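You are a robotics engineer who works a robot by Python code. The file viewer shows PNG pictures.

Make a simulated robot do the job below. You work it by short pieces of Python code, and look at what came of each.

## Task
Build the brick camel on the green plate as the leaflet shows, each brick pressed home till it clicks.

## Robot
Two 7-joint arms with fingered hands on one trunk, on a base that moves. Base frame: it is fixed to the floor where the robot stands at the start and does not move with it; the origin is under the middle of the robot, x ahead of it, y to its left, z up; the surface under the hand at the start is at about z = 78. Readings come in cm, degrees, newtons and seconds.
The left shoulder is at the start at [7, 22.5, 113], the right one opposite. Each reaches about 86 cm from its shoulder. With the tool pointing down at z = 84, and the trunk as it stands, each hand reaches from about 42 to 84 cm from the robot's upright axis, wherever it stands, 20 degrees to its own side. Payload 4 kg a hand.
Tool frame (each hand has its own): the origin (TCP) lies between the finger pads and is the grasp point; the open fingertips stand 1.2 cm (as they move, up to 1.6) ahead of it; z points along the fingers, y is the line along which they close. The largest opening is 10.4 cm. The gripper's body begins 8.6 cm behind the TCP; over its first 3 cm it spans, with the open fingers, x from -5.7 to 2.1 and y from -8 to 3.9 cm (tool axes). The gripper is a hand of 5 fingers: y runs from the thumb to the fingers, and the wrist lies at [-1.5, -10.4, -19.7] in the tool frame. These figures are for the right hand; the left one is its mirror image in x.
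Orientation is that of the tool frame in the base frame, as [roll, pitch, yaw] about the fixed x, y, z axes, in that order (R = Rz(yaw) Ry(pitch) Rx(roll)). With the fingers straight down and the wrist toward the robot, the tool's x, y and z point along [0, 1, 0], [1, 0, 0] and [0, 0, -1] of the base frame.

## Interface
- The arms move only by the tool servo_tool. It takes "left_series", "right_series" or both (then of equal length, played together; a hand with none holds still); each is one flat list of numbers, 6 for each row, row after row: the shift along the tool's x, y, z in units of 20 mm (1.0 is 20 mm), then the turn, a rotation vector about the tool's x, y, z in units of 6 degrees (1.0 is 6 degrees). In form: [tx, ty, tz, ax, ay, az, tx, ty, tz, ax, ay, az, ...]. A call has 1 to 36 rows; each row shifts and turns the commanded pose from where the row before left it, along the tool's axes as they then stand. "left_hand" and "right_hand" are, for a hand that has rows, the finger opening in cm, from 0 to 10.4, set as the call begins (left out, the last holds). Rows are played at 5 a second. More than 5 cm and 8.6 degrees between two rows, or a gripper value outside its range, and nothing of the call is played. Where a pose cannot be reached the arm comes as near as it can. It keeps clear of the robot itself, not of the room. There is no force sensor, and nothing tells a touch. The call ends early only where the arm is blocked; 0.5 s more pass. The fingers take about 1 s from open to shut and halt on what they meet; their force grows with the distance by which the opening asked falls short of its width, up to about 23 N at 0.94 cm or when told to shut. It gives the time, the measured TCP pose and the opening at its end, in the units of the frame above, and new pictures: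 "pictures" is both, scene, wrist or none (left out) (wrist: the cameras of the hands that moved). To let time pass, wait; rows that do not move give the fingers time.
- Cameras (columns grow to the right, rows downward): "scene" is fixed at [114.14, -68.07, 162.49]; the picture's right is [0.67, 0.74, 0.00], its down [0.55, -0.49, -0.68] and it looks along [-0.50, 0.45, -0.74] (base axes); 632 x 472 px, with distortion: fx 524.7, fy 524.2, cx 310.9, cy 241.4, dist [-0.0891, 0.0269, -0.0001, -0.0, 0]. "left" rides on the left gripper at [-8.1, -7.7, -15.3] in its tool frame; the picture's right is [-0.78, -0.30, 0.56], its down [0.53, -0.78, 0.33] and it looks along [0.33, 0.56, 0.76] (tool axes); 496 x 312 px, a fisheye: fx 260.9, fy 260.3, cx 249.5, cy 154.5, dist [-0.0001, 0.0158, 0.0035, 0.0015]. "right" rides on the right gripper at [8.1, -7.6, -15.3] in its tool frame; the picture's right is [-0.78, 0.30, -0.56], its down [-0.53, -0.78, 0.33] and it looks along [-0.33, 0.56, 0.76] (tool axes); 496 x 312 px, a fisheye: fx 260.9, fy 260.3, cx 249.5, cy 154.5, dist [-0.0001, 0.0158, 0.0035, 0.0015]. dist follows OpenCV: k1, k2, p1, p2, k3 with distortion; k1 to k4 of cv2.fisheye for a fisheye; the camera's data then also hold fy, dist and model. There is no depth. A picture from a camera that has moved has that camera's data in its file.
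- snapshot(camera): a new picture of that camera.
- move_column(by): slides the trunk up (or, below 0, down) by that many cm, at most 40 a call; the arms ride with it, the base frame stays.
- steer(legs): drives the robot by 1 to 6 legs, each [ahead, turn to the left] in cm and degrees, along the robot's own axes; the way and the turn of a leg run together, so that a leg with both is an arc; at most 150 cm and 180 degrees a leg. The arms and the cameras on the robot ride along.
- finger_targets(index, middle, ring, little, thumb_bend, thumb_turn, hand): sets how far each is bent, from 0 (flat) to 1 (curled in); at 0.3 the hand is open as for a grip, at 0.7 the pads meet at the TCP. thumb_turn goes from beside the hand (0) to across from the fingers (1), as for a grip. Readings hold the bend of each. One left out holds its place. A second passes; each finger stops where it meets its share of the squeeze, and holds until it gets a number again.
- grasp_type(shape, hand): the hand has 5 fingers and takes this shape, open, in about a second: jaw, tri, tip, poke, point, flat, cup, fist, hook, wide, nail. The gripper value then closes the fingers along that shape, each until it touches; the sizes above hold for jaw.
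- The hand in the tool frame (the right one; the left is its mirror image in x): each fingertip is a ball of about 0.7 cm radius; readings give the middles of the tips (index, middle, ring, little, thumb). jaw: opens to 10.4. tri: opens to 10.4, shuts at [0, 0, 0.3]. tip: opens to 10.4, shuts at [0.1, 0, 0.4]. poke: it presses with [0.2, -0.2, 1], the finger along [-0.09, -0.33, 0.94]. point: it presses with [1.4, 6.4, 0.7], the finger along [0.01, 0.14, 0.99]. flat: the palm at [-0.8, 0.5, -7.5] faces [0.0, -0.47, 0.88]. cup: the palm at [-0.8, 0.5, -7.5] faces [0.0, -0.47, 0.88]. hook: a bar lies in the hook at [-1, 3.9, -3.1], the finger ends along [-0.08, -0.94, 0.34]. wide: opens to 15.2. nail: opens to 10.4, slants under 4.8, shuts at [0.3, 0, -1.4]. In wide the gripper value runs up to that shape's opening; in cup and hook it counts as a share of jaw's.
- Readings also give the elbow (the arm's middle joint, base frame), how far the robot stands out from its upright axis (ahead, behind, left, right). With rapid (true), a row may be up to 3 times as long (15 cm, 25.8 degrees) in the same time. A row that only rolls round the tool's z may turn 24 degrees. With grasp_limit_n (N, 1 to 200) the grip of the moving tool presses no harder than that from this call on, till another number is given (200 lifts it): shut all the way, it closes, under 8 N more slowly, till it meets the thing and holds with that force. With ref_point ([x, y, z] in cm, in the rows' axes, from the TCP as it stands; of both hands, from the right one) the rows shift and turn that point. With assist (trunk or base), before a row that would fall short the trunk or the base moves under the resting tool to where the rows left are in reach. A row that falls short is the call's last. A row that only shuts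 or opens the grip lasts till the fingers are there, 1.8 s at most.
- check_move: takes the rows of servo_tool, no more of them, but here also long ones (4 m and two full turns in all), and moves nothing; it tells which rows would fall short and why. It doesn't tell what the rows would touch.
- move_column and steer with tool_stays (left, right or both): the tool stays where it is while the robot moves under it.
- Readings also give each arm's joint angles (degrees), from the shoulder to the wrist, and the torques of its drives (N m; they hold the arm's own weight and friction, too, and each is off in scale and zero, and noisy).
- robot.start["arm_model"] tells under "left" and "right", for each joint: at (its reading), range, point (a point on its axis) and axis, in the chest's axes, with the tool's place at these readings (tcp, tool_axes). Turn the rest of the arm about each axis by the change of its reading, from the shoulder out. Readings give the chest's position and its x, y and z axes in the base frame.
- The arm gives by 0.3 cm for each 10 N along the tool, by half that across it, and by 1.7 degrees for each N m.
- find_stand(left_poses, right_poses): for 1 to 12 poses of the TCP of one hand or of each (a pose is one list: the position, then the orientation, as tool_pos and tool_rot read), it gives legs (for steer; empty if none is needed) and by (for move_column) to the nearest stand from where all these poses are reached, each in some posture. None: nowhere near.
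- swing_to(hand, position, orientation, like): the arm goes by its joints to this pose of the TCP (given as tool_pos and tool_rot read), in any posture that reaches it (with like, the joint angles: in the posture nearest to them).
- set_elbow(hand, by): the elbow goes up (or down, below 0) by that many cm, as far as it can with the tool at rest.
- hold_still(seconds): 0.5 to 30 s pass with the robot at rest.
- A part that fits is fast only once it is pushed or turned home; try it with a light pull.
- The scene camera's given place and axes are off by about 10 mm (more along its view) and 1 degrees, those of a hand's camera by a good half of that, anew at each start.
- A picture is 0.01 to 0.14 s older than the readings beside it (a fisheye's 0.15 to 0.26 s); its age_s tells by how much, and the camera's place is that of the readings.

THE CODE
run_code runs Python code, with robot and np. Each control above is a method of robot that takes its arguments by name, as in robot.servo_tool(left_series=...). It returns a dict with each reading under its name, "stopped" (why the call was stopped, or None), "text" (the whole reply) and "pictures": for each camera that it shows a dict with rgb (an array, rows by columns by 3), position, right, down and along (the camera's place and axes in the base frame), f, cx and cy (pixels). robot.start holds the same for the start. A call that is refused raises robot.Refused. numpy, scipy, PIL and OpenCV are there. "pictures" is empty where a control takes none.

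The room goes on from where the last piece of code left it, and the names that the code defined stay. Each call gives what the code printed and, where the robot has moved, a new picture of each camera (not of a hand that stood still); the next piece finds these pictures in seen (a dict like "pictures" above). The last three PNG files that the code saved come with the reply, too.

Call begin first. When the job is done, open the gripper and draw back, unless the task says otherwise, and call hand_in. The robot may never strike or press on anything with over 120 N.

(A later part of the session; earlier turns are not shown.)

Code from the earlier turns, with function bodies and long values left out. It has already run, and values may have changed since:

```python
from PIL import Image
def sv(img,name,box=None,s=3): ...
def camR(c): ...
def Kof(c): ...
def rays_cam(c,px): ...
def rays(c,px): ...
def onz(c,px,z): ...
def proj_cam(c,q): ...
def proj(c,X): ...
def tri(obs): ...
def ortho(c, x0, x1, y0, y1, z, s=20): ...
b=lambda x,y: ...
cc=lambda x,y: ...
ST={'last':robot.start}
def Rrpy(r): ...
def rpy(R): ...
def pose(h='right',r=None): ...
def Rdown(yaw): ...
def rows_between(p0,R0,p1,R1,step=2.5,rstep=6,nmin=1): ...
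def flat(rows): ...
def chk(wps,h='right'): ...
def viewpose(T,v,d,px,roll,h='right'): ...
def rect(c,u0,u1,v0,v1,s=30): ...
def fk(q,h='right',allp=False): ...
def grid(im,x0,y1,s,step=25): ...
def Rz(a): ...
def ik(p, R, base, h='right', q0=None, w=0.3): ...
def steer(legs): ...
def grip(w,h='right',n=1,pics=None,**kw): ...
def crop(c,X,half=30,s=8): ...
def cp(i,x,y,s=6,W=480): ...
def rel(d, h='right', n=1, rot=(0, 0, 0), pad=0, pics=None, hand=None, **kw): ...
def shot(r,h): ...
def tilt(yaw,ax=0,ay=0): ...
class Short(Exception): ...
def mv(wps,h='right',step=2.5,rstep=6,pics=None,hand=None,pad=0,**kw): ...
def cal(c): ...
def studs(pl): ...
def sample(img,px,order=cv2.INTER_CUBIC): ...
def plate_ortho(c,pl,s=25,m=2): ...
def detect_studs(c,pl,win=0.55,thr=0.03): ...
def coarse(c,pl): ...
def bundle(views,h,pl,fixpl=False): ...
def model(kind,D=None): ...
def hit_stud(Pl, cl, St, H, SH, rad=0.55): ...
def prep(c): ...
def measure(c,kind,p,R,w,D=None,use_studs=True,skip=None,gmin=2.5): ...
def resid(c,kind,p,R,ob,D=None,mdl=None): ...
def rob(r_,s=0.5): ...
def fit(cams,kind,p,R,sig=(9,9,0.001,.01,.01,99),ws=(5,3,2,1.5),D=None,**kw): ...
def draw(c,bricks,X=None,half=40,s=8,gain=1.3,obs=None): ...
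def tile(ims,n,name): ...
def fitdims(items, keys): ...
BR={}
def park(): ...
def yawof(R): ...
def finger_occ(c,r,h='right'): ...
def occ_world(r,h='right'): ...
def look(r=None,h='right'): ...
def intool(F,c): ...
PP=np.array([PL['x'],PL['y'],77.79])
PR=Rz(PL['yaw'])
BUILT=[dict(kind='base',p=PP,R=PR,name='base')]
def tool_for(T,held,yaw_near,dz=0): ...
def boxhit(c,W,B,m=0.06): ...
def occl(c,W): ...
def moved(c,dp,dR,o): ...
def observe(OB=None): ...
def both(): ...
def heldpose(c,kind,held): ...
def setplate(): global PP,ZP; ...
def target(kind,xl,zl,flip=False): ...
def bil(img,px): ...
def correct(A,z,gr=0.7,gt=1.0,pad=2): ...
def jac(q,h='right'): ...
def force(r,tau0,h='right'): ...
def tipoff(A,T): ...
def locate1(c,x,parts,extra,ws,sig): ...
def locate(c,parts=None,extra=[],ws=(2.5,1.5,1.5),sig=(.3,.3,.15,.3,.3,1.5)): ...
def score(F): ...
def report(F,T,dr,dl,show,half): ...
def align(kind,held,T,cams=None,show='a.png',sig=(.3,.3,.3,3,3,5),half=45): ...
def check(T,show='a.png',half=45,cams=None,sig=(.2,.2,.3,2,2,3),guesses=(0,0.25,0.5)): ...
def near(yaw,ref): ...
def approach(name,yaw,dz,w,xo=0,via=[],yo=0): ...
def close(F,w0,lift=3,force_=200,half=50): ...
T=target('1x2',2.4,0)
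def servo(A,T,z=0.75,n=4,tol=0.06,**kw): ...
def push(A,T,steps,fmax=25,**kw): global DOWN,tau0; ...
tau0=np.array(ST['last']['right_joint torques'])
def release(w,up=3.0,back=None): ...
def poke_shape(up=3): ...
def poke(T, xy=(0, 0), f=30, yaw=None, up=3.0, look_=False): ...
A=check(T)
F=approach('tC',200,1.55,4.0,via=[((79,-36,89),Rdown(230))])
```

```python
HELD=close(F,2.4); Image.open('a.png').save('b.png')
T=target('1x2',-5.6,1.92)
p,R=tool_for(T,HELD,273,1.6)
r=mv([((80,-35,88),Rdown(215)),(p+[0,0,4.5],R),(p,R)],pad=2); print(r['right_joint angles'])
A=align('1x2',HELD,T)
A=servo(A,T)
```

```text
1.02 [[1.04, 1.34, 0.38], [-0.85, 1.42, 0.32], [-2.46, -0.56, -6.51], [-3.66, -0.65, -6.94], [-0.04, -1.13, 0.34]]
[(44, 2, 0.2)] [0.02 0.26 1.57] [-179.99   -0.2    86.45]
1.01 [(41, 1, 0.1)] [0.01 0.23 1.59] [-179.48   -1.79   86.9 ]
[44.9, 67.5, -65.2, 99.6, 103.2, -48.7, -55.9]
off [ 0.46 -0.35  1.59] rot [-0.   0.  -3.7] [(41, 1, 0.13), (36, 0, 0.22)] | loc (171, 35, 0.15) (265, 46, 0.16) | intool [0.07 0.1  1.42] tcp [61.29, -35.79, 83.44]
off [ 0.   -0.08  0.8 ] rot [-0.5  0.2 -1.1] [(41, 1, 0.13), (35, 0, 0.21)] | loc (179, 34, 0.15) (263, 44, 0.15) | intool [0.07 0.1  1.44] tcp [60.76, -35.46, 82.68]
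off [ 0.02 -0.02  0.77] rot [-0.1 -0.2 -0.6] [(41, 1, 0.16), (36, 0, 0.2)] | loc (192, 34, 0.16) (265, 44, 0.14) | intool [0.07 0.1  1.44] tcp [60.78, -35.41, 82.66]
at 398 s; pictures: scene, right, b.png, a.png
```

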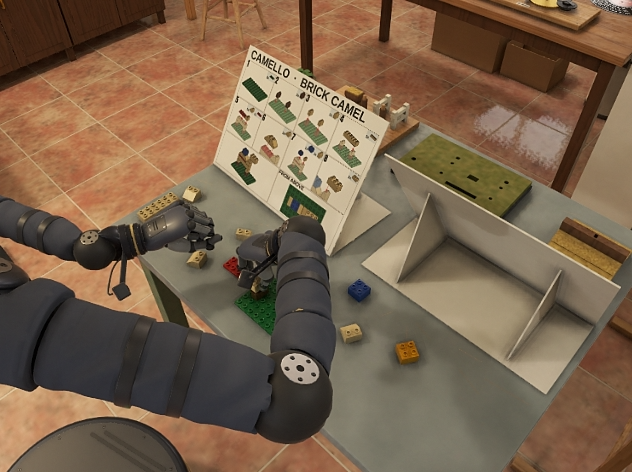

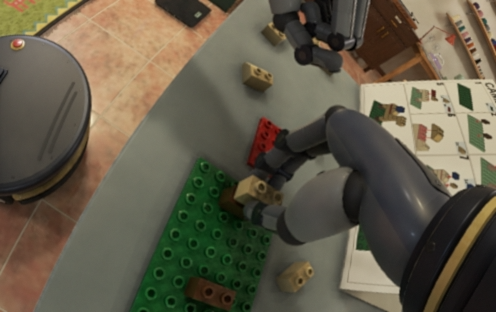

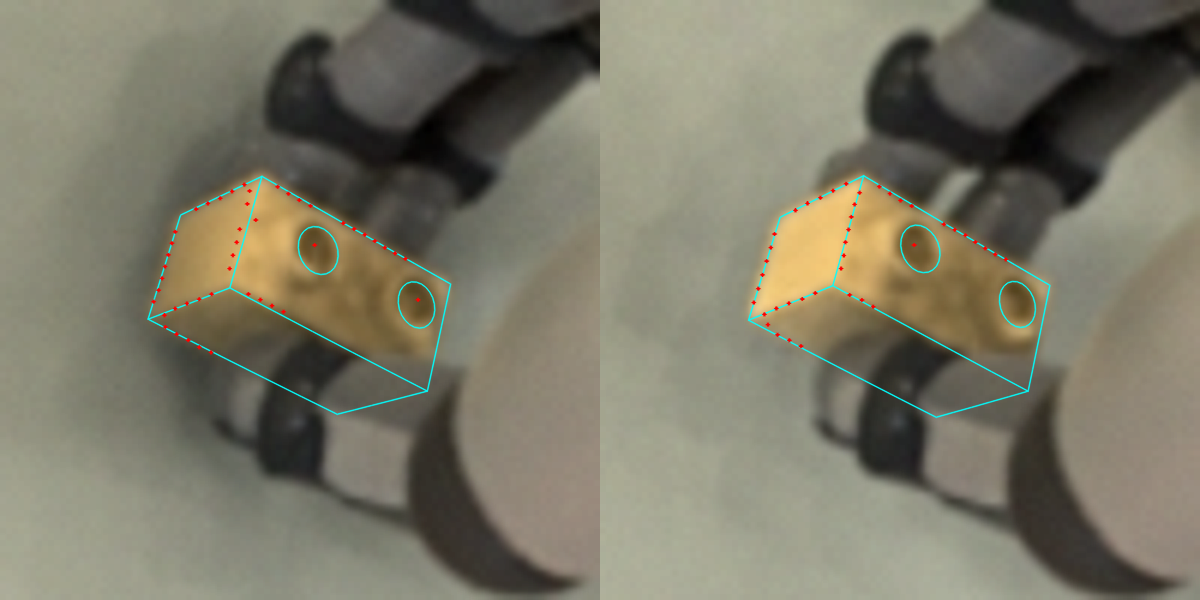

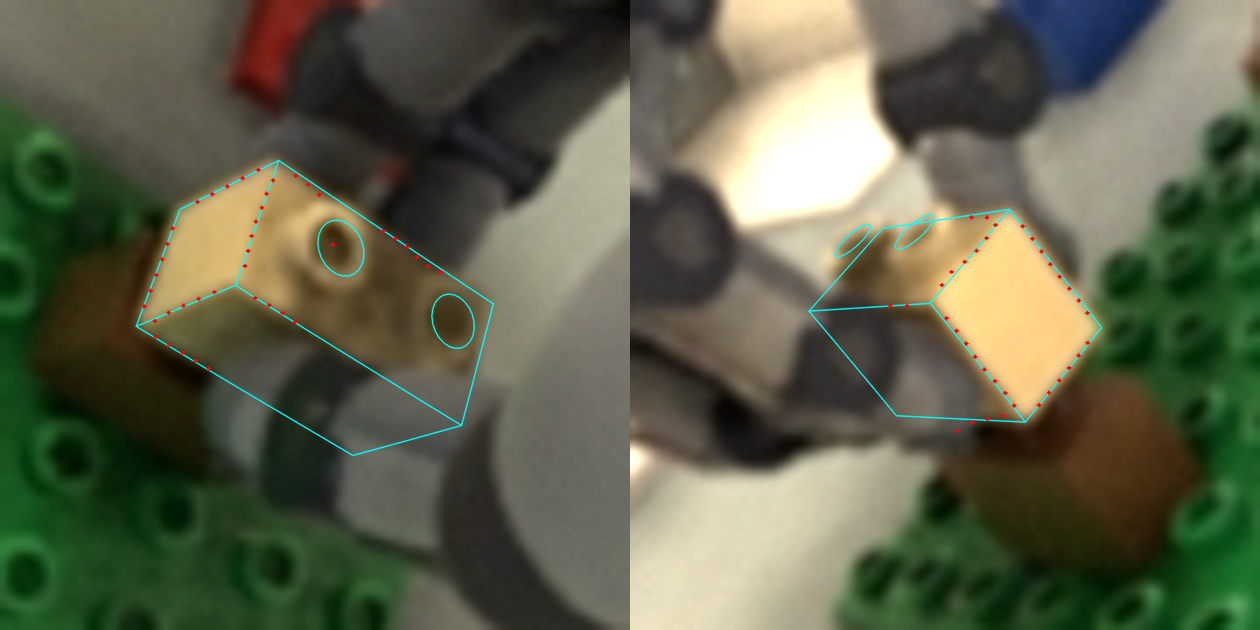

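```python
DOWN=0; tau0=np.array(ST['last']['right_joint torques'])
A=push(A,T,[0.4,0.3,0.3,0.4,0.4],fmax=18)
```

```text
off [-0.    0.02  0.38] rot [0.2 0.5 0.1] [(42, 1, 0.15), (37, 1, 0.21)] | loc (172, 34, 0.15) (261, 43, 0.15) | intool [0.05 0.11 1.46] tcp [60.6, -35.36, 82.21]
    down 0.4 F [-0.78 -0.19 -0.73]
off [0.   0.02 0.25] rot [ 0.4  0.5 -0.2] [(43, 1, 0.18), (35, 0, 0.14)] | loc (173, 34, 0.15) (248, 44, 0.15) | intool [0.05 0.1  1.42] tcp [60.72, -35.22, 81.91]
    down 0.7 F [ 0.19 -0.22  3.94]
off [0.01 0.01 0.  ] rot [-0.3  0.1 -0.3] [(30, 1, 0.26), (26, 2, 0.15)] | loc (172, 34, 0.15) (256, 44, 0.15) | intool [0.06 0.09 1.46] tcp [60.74, -35.3, 81.93]
    down 1.0 F [ 0.07 -0.38  3.62]
off [0.02 0.01 0.  ] rot [-1.2  0.  -0.5] [(31, 1, 0.12), (27, 0, 0.22)] | loc (174, 33, 0.16) (255, 44, 0.15) | intool [0.08 0.09 1.38] tcp [60.72, -35.25, 81.77]
    down 1.4 F [ 1.61 -1.41 10.43]
off [ 0.   -0.02 -0.04] rot [-2.1 -0.5  0.1] [(32, 1, 0.16), (27, 2, 0.17)] | loc (175, 33, 0.18) (251, 44, 0.16) | intool [0.15 0.09 1.35] tcp [60.61, -35.27, 81.58]
    down 1.8 F [ 1.79 -2.88 16.74]
at 404 s; pictures: scene, right, a.png
```

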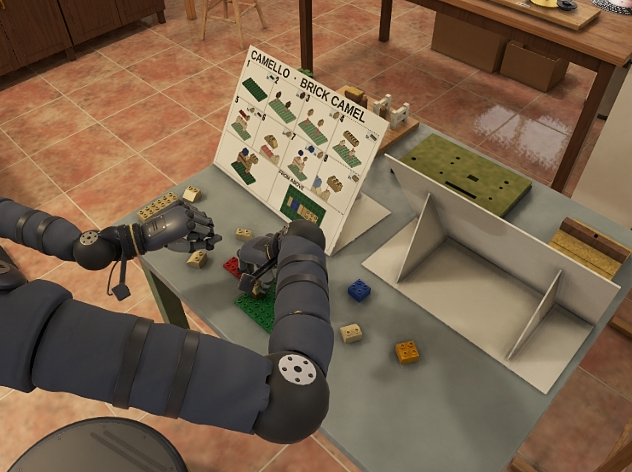

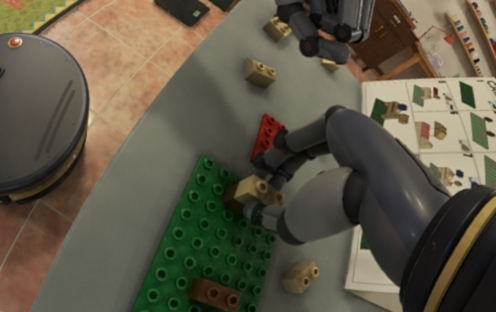

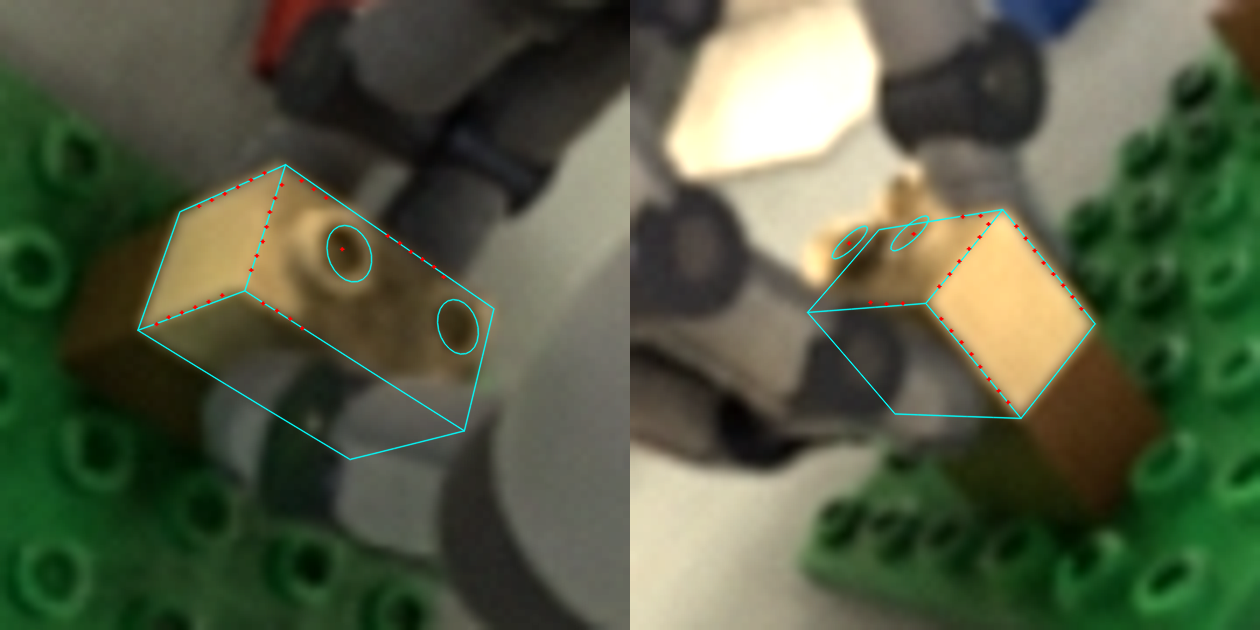

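```python
release(3.2,back=0.75); A=check(T)
poke_shape(); poke(T,f=22); A=check(T)
```

```text
F after unloading [-1.04  0.51  5.12]
off [0.01 0.02 0.02] rot [-0.7 -0.1 -0.1] [(38, 2, 0.19), (41, 0, 0.18)] | loc (232, 33, 0.22) (250, 44, 0.15) | intool [0.14 0.02 4.02] tcp [60.7, -35.3, 84.43]
poke [ 0.45 -0.18  1.76] [(2, 83.86), (6, 83.79), (10, 83.76), (15, 83.76), (20, 83.72), (26, 83.74)] [ 1.53 -2.72 25.68] [0.27, -0.27, 0.23]
off [0.   0.01 0.03] rot [-0.2  0.5 -0.2] [(52, 2, 0.21), (46, 0, 0.18)] | loc (252, 40, 0.23) (256, 46, 0.14) | intool [ 0.21 -0.01  6.62] tcp [60.69, -35.11, 87.09]
at 421 s; pictures: scene, right, a.png
```

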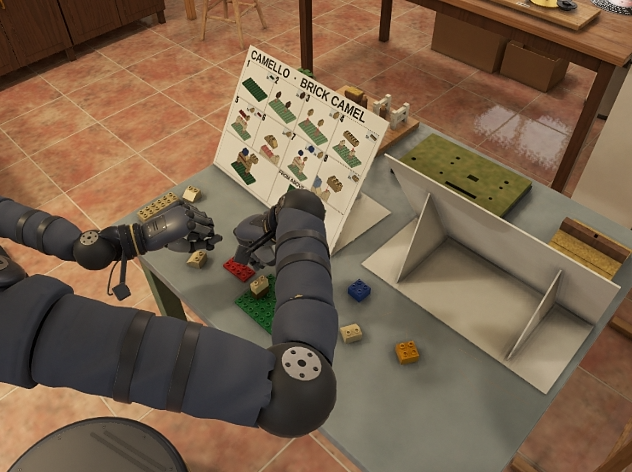

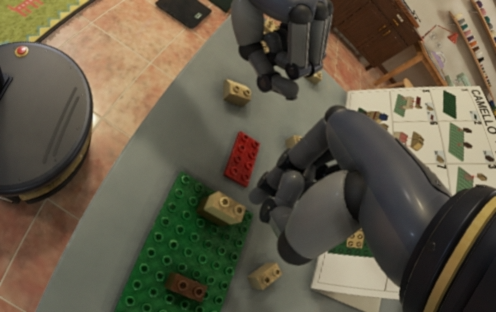

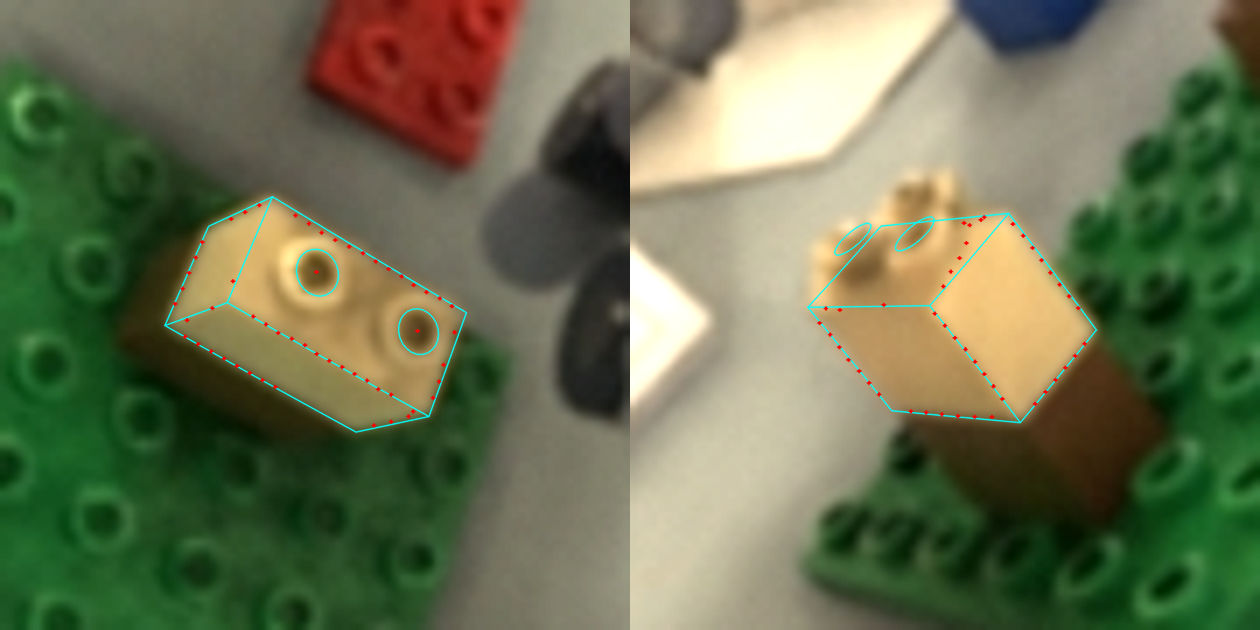

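```python
T['name']='leg1'; BUILT.append(T)
rel([0,0,3],n=2)
ST['last']=robot.grasp_type(shape='tri',hand='right')
print(chk([((64,-29,89),Rdown(315)),(BR['tB']['p']+[0,0,1.6],Rdown(324.6))])[:200])
F=approach('tB',324,1.6,4.0,via=[((64,-29,89),Rdown(315))])
```

```text
every row is in reach
right fingertips at the last pose, as now bent (base frame): [[61.1, -32.2, 79.3], [59.7, -31.1, 79.2], [62.1, -24.8, 85.1], [61.3, -24.0, 85.7], [67.2, -22.0, 79.5]]
[ 63.97 -26.87  77.79] 54.4 [(61, 2, 0.17)] intool [ 0.2  -0.25  6.69]
[ 64.   -26.69  77.79] 55.3 [(63, 2, 0.26)] intool [-0.09  0.1   3.92]
[ 64.03 -26.72  77.79] 55.0 [(72, 2, 0.25)] intool [ 0.05 -0.    1.55]
[59.8, 35.9, -66.1, 41.0, 100.9, -96.2, -125.8]
at 429 s; pictures: scene, right, a.png
```

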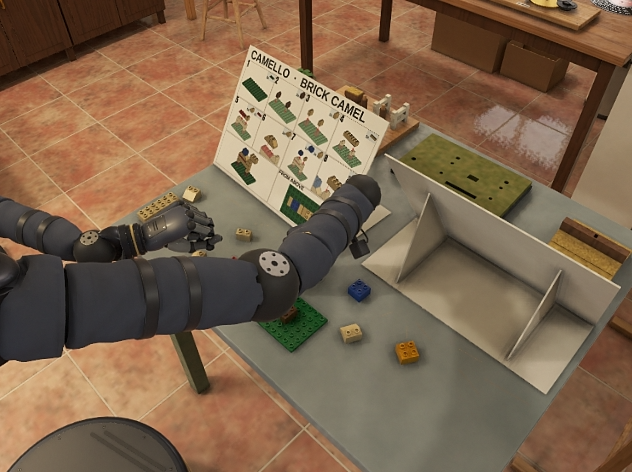

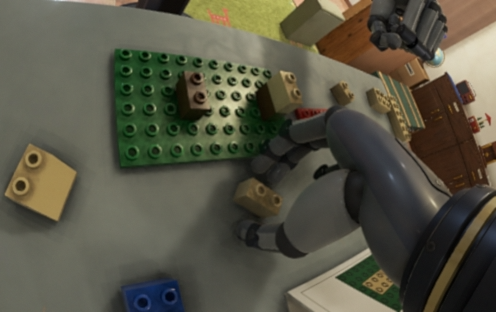

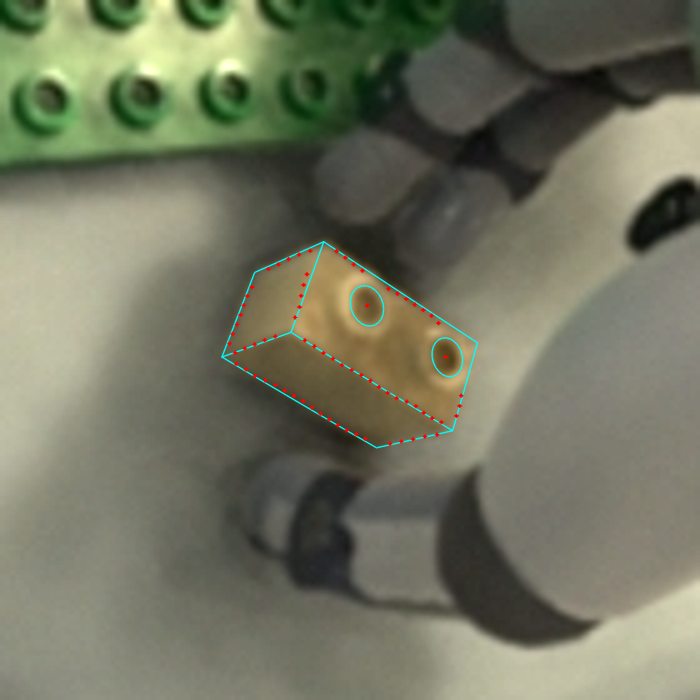

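```python
HELD=close(F,2.4); Image.open('a.png').save('b.png')
T=target('1x2',2.4,1.92)
p,R=tool_for(T,HELD,273,1.8)
r=mv([((65,-28,87),Rdown(315)),(p+[0,0,3.5],R),(p,R)],pad=2); print(r['right_joint angles'])
A=align('1x2',HELD,T)
A=servo(A,T)
DOWN=0; tau0=np.array(ST['last']['right_joint torques'])
if np.abs(A['e'][:2]).max()<0.07 and np.abs(A['er']).max()<2: A=push(A,T,[0.4,0.3,0.3,0.4,0.3],fmax=14)
```

```text
0.9 [[1.06, 1.17, 0.37], [-0.79, 1.25, 0.33], [-2.46, -0.39, -6.53], [-3.72, -0.56, -6.97], [-0.03, -1.3, 0.26]]
[(43, 1, 0.15)] [0.03 0.1  1.55] [179.4    0.02 -88.05]
0.88 [(42, 2, 0.09)] [0.05 0.05 1.57] [179.89   1.48 -88.64]
[40.5, 73.3, -60.7, 92.9, 114.8, -56.1, -75.1]
off [ 0.5  -0.23  1.87] rot [-0.3 -0.7 -5.9] [(42, 1, 0.11), (29, 0, 0.21)] | loc (289, 36, 0.24) (290, 47, 0.15) | intool [0.15 0.02 1.5 ] tcp [69.09, -34.83, 83.78]
off [-0.09 -0.01  0.7 ] rot [-0.3 -0.4 -1.4] [(42, 1, 0.06), (27, 0, 0.3)] | loc (310, 36, 0.24) (283, 45, 0.15) | intool [0.03 0.02 1.5 ] tcp [68.45, -34.89, 82.57]
off [ 0.01 -0.02  0.8 ] rot [-0.8  0.8  2.4] [(42, 1, 0.13), (24, 0, 0.23)] | loc (293, 36, 0.22) (281, 45, 0.15) | intool [-0.04  0.01  1.52] tcp [68.62, -34.93, 82.74]
off [-0.06  0.03  0.76] rot [-0.2  0.3  1.2] [(42, 1, 0.09), (28, 0, 0.19)] | loc (300, 36, 0.23) (283, 45, 0.15) | intool [-0.04  0.    1.51] tcp [68.54, -34.94, 82.59]
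off [ 0.02 -0.01  0.73] rot [-0.3  0.2  0.6] [(43, 1, 0.09), (26, 0, 0.22)] | loc (288, 37, 0.23) (285, 45, 0.15) | intool [-0.05  0.01  1.53] tcp [68.68, -34.97, 82.53]
off [0.03 0.03 0.43] rot [-0.5 -0.4  6.3] [(43, 1, 0.13), (26, 0, 0.24)] | loc (283, 36, 0.24) (281, 45, 0.15) | intool [-0.06 -0.    1.5 ] tcp [68.68, -34.98, 82.27]
    down 0.4 F [-0.21  0.41  1.25]
off [0.02 0.02 0.42] rot [-0.6 -0.1  6.2] [(43, 1, 0.12), (25, 0, 0.19)] | loc (290, 36, 0.25) (284, 44, 0.16) | intool [-0.05 -0.02  1.47] tcp [68.64, -34.98, 82.23]
    down 0.7 F [1.02 1.06 6.04]
off [0.01 0.02 0.42] rot [-0.7 -0.5  5.5] [(43, 1, 0.14), (27, 0, 0.18)] | loc (286, 36, 0.28) (284, 44, 0.15) | intool [-0.03 -0.01  1.47] tcp [68.63, -34.89, 82.19]
    down 1.0 F [ 1.   -0.84  9.97]
off [-0.04  0.04  0.34] rot [ 3.  -1.1  2.3] [(42, 1, 0.17), (28, 1, 0.16)] | loc (291, 37, 0.26) (270, 45, 0.16) | intool [ 0.01 -0.03  1.38] tcp [68.49, -34.81, 82.07]
    down 1.4 F [ 0.55 -2.55 15.39]
at 448 s; pictures: scene, right, b.png, a.png
```

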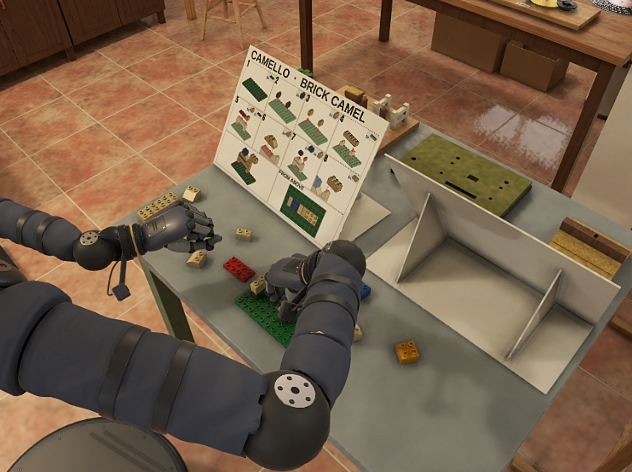

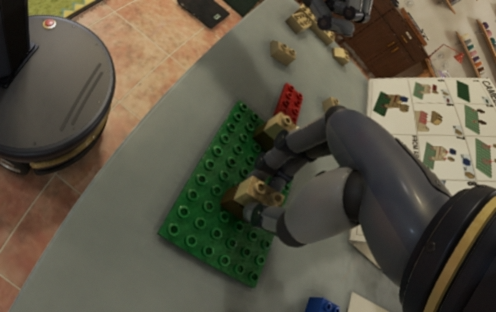

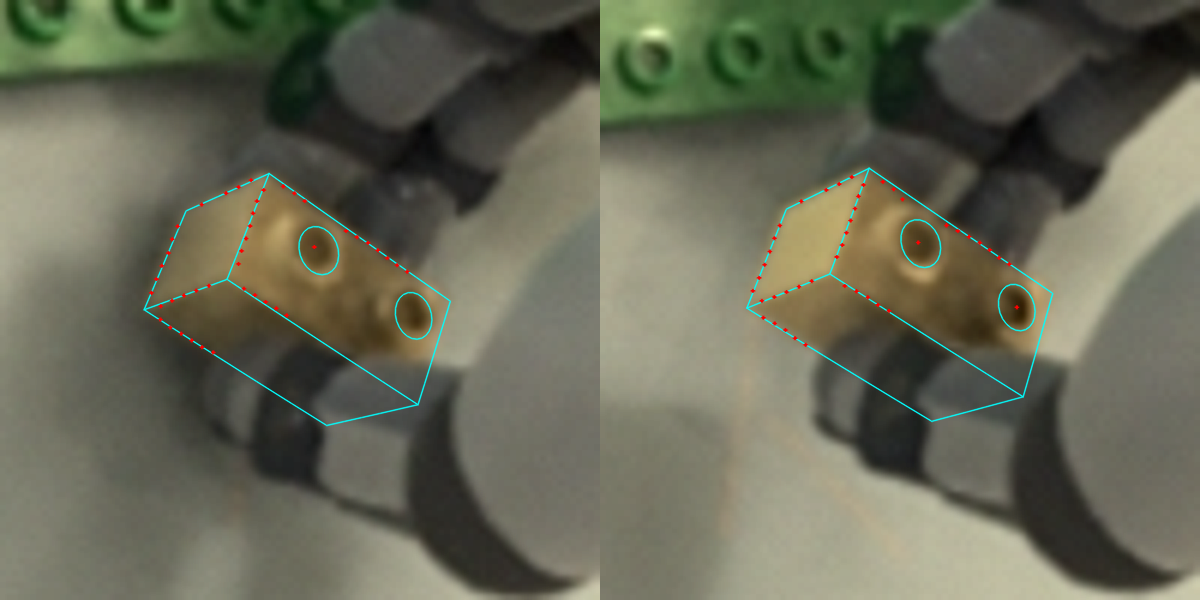

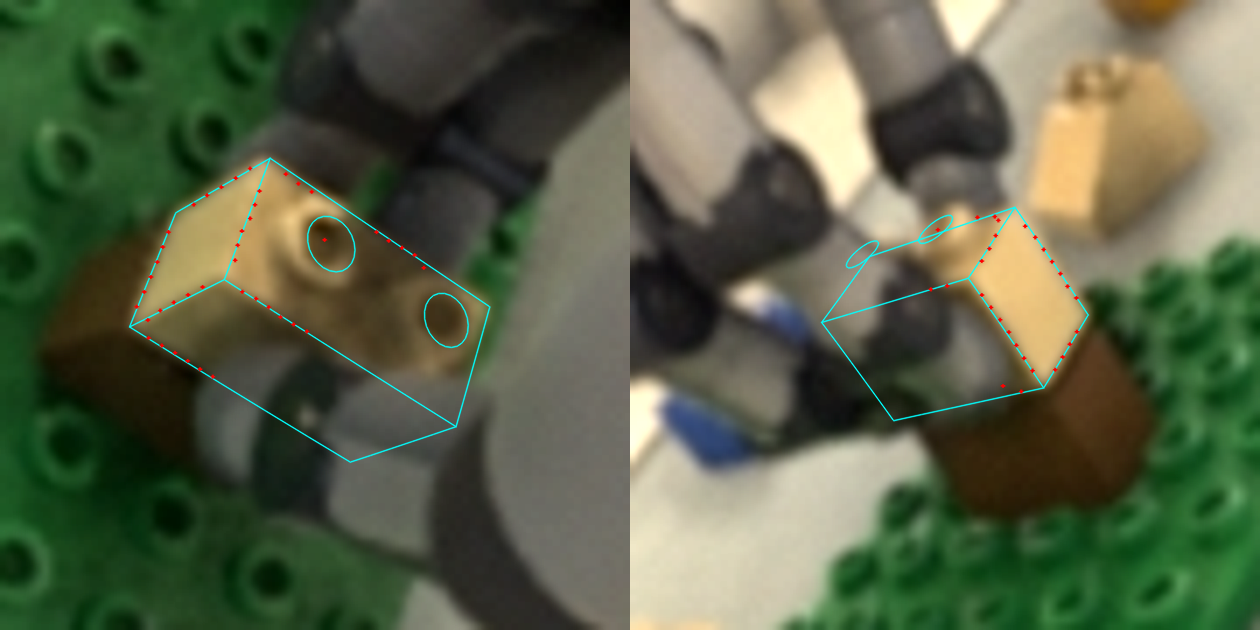

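```python
rel([0,0,1.5],n=4,pad=2); A=align('1x2',A['held'],T); print(rpy(A['held'][1]),force(ST['last'],tau0))
r=grip(0.9,n=4); print(r['right_gripper_width'],r['right_fingertips'])
for i in range(3):
    r=rel([0,0,0],pad=4); A=align('1x2',A['held'],T); print(rpy(A['held'][1]),ST['last']['right_fingertips'][:2])
```

```text
off [-0.57  0.52  0.55] rot [ 0.3 -0.6  0.1] [(38, 1, 0.11), (20, 0, 0.34)] | loc (268, 0, 0.21) (181, 3, 0.13) | intool [-0.09  0.12  1.75] tcp [68.52, -34.75, 82.6]
[179.91   2.36 -86.19] [-0.24 -0.14  0.28]
1.18 [[0.82, 1.35, 0.38], [-0.81, 1.24, 0.32], [-2.57, -0.57, -6.29], [-3.66, -0.56, -6.9], [0.14, -1.46, 0.34]]
off [-0.72  0.64  0.17] rot [-0.2 -3.4 -1.2] [(25, 2, 0.14), (16, 0, 0.2)] | loc (263, 1, 0.25) (209, 17, 0.37) | intool [-0.1   0.04  1.86] tcp [68.51, -34.75, 82.6]
[179.16   4.72 -85.9 ] [[0.95, 1.34, 0.41], [-0.81, 1.24, 0.32]]
off [-0.67  0.74  0.23] rot [ 1.1 -3.6 -2.9] [(22, 2, 0.14), (19, 0, 0.25)] | loc (268, 0, 0.24) (210, 20, 0.38) | intool [-0.14  0.01  1.83] tcp [68.51, -34.76, 82.6]
[-179.45    5.    -84.58] [[0.84, 1.26, 0.44], [-0.71, 1.17, 0.51]]
off [-0.8   0.7  -0.01] rot [-0.6 -4.1 -0.7] [(22, 2, 0.16), (18, 0, 0.27)] | loc (269, 1, 0.22) (205, 13, 0.32) | intool [-0.16  0.14  2.07] tcp [68.51, -34.76, 82.6]
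[178.83   5.44 -85.93] [[0.74, 1.29, 0.42], [-0.98, 1.23, 0.32]]
at 458 s; pictures: scene, right, a.png
```

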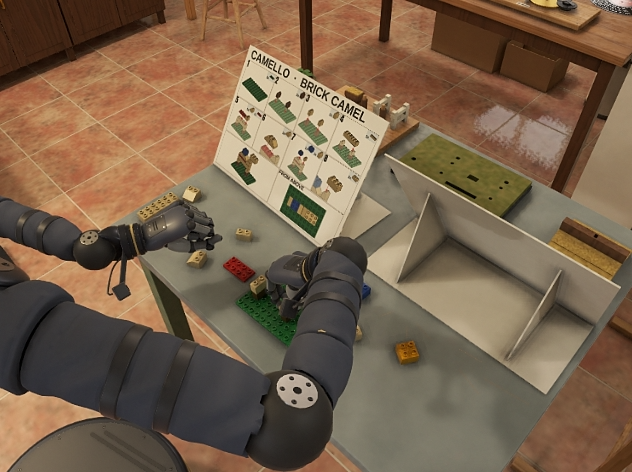

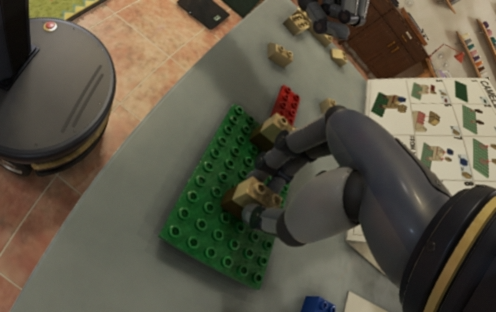

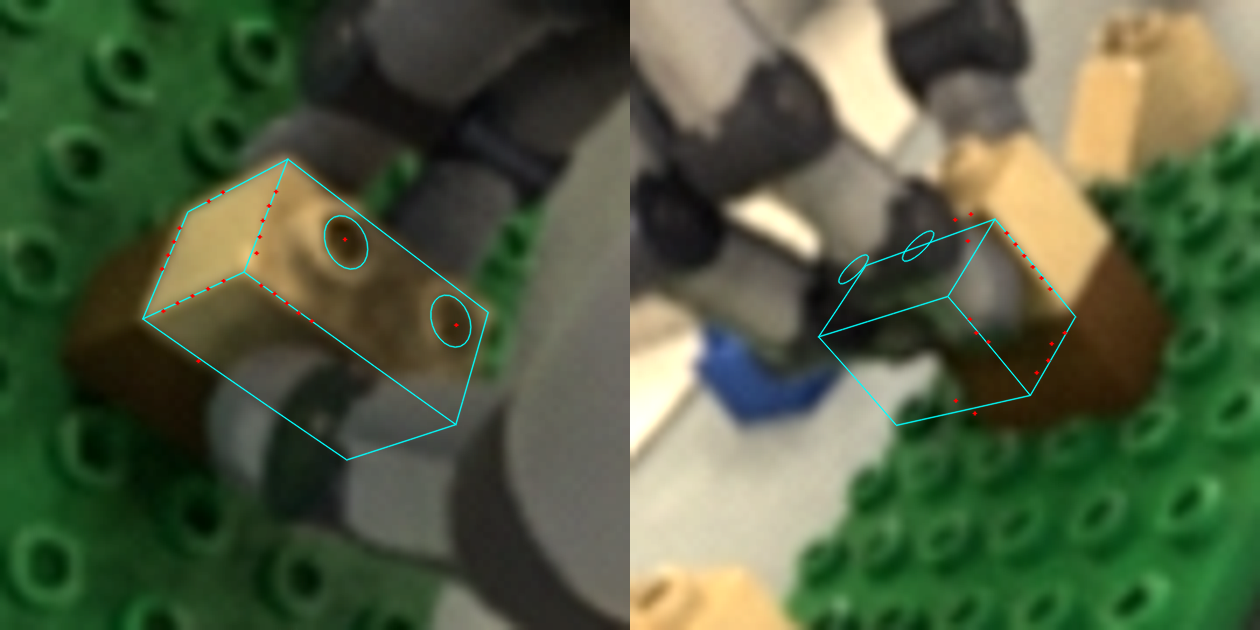

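```python
rel([0,0,-0.75],n=4,pad=2); print(force(ST['last'],tau0),ST['last']['right_tool_pos'])
CORR={'left':np.zeros(6),'right':np.zeros(6)}
A=check(T); print(A['dr']['corr'],A['dl']['corr'])
tile([draw(A['dr'],BUILT+[T],X=PP,half=100,s=4,gain=1.5),draw(A['dl'],BUILT+[T],X=PP+[-1,0,1],half=100,s=4)],2,'b.png')
```

```text
[-0.9   0.21 -0.3 ] [68.61, -34.79, 82.0]
off [-0.13 -0.12  0.46] rot [ 0.3  0.7 -0.5] [(45, 0, 0.2), (17, 0, 0.3)] | loc (279, 9, 0.35) (273, 41, 0.14) | intool [ 0.44 -0.49  0.73] tcp [68.61, -34.79, 82.01]
[-0.25  0.03 -0.47  0.07 -0.48 -1.46] [ 0.12 -0.29 -0.12  0.35  0.18 -1.06]
at 460 s; pictures: scene, right, a.png, b.png
```

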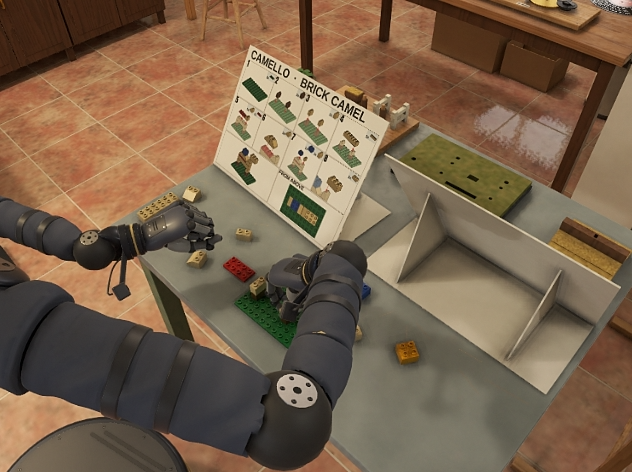

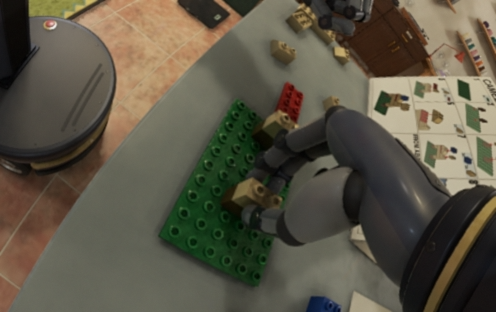

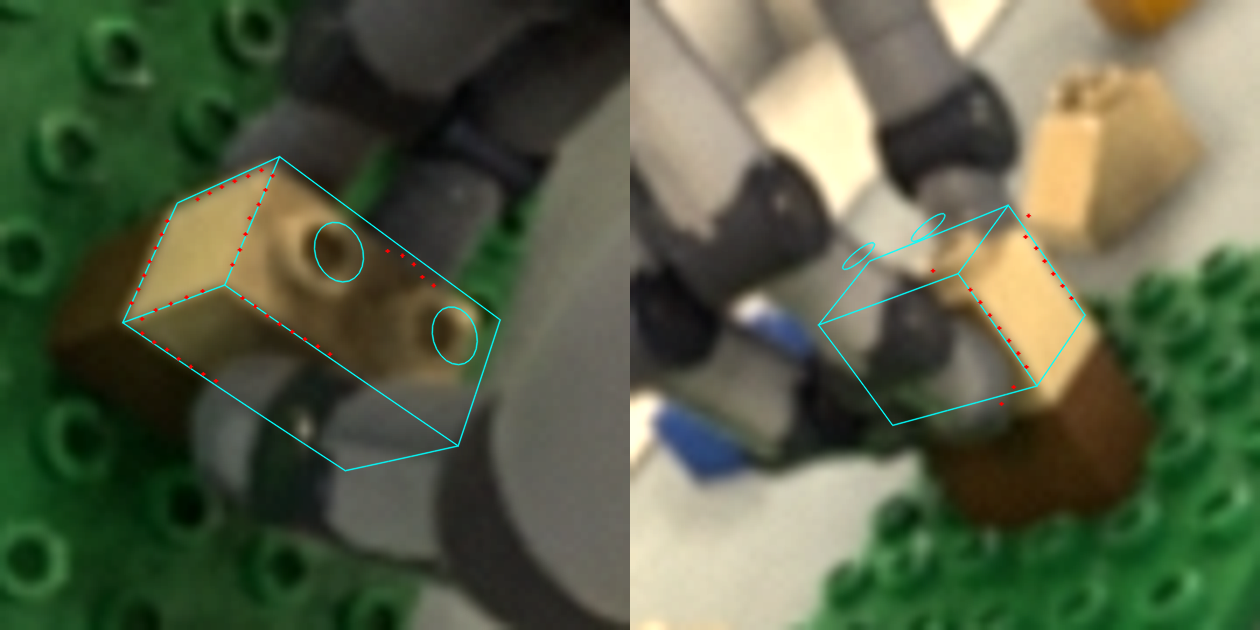

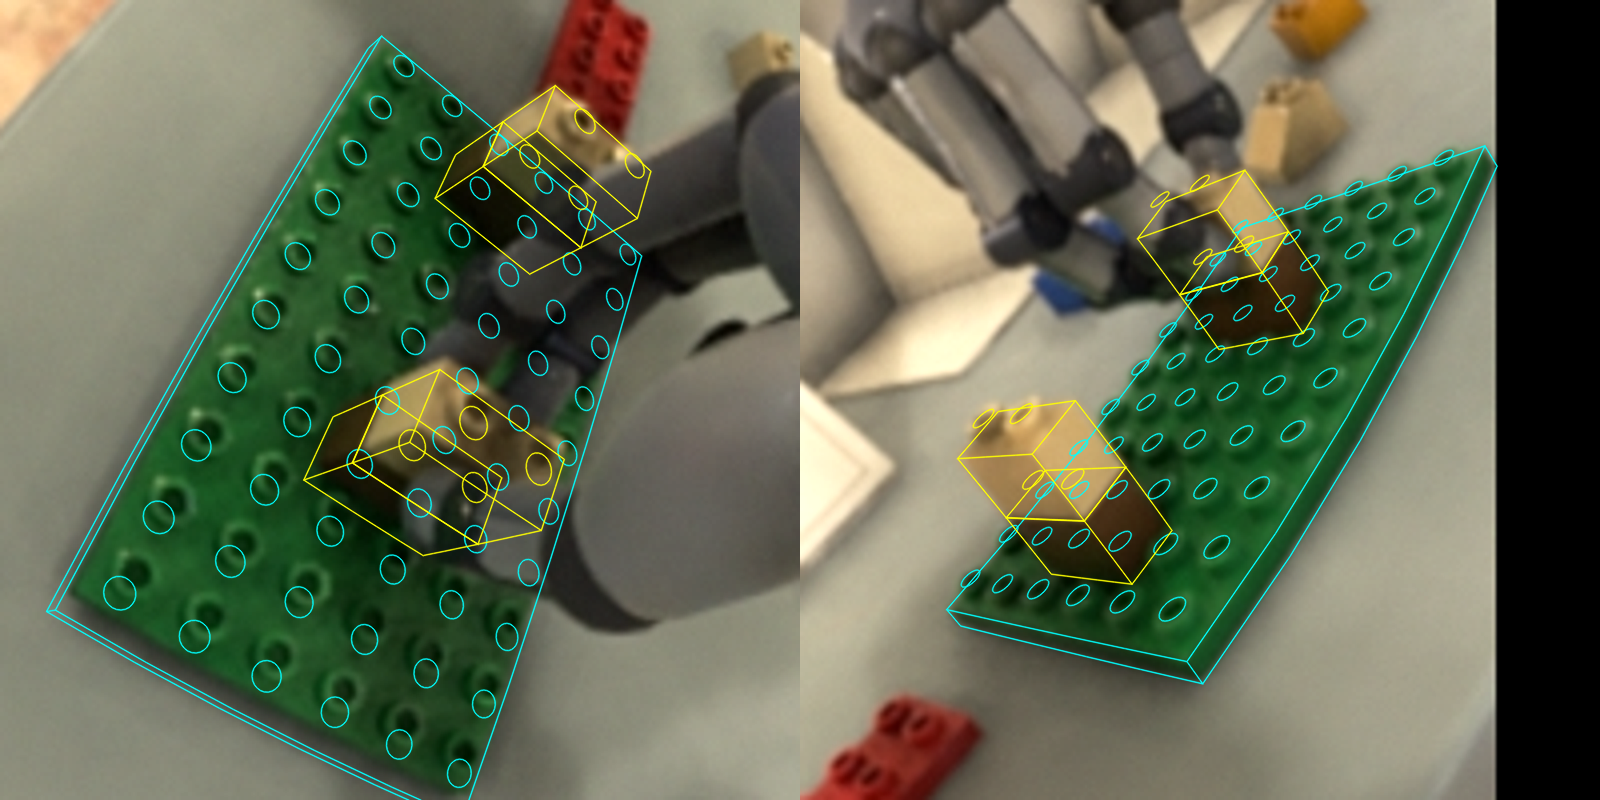

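```python
rel([0,0,-0.15],pad=1); grip(3.2,n=3); rel([0,0,3.5],n=4,pad=2)
def reseat(x,extra=[]):
    # the cameras had to move by x (about PP): move the nominal model the other way instead
    global PP,PR
    Q=Rz(-x[5]); t=-Q@np.array([x[0],x[1],0]); P0=PP.copy()
    for B in BUILT+[e for e in extra if not any(e is b for b in BUILT)]:
        B['p']=P0+Q@(B['p']-P0)+t; B['R']=Q@B['R']
    PP=BUILT[0]['p'].copy(); PR=BUILT[0]['R'].copy(); print('plate',PP,round(yawof(PR),2))
    for h in CORR: CORR[h]=np.zeros(6)
reseat([0.12,-0.23,0,0,0,-1.06],[T])
A=check(T); print(A['dr']['corr'],A['dl']['corr'])
```

```text
plate [ 66.46 -34.98  77.79] 4.58
off [0.03 0.03 0.02] rot [-0.8  0.6 -0.1] [(36, 1, 0.14), (39, 0, 0.16)] | loc (274, 42, 0.27) (272, 41, 0.15) | intool [ 0.08 -0.23  4.86] tcp [68.58, -34.9, 85.27]
[ 0.18  0.14 -0.02 -0.14  0.28 -0.31] [ 0.03 -0.03 -0.1   0.43  0.15  0.02]
at 464 s; pictures: scene, right, a.png
```

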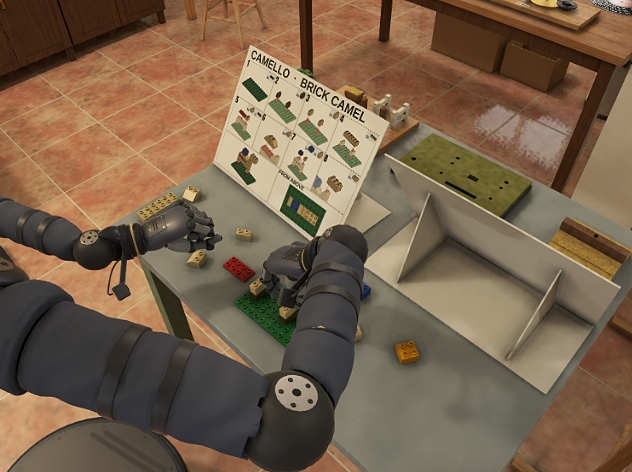

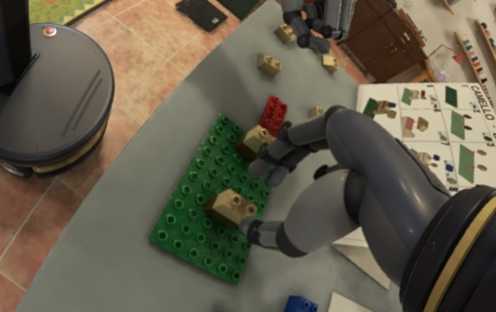

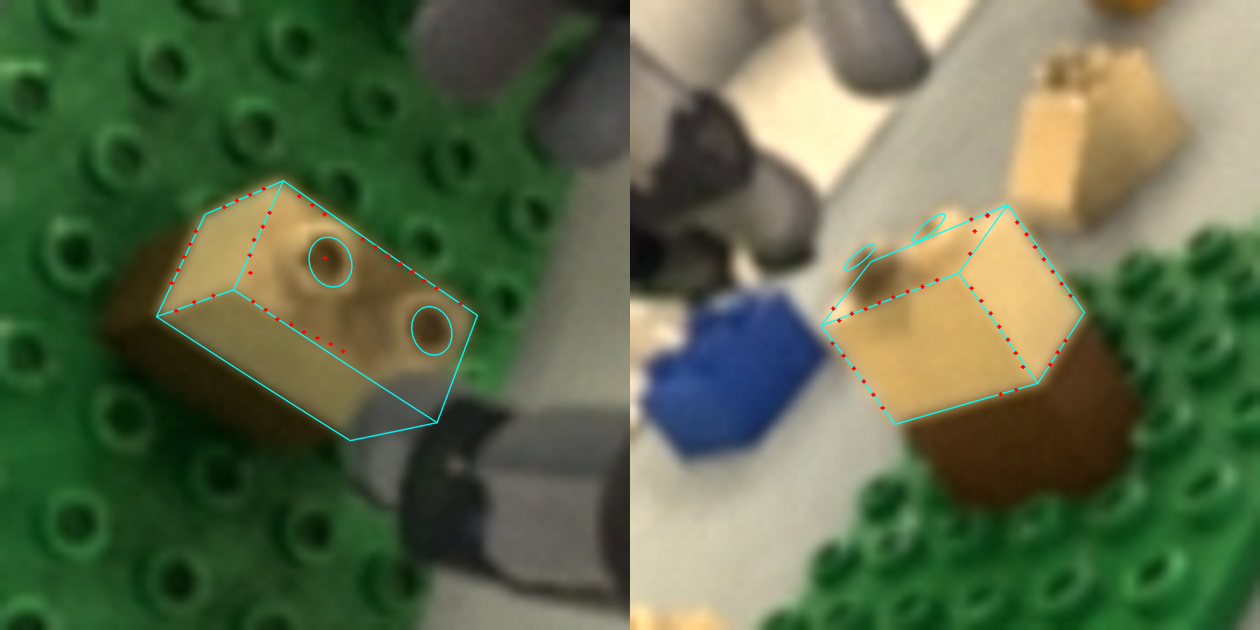

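```python
poke_shape(); poke(T,f=22); A=check(T); Image.open('a.png').save('b.png')
T['name']='leg2'; BUILT.append(T)
r=park()
rel([0,0,4],n=2)
ST['last']=robot.grasp_type(shape='tri',hand='right')
F=approach('body',273.6,1.6,4.6,xo=-0.3,via=[((50,-35,90),Rdown(270))])
```

```text
poke [0.3  0.05 1.7 ] [(0, 84.0), (1, 83.69), (3, 83.69), (8, 83.59), (12, 83.52), (16, 83.44), (20, 83.55), (27, 83.55)] [-3.54 -2.91 26.9 ] [0.29, -0.28, 0.14]
off [ 0.04  0.04 -0.03] rot [ 0.4 -0.8 -0.2] [(44, 2, 0.15), (32, 0, 0.12)] | loc (274, 49, 0.27) (270, 42, 0.15) | intool [ 0.19 -0.08  7.09] tcp [68.71, -34.53, 87.49]
[ 25.96 -37.41  77.79] 93.3 [(136, 10, 0.28)] intool [0.09 0.14 6.56]
[ 26.06 -37.44  77.79] 93.4 [(132, 11, 0.21)] intool [0.28 0.05 3.79]
[ 25.99 -37.34  77.79] 93.4 [(143, 10, 0.22)] intool [0.25 0.03 1.73]
[57.2, 11.5, -74.0, 65.3, 75.2, -50.6, -30.6]
at 489 s; pictures: scene, right, left, b.png, a.png
```

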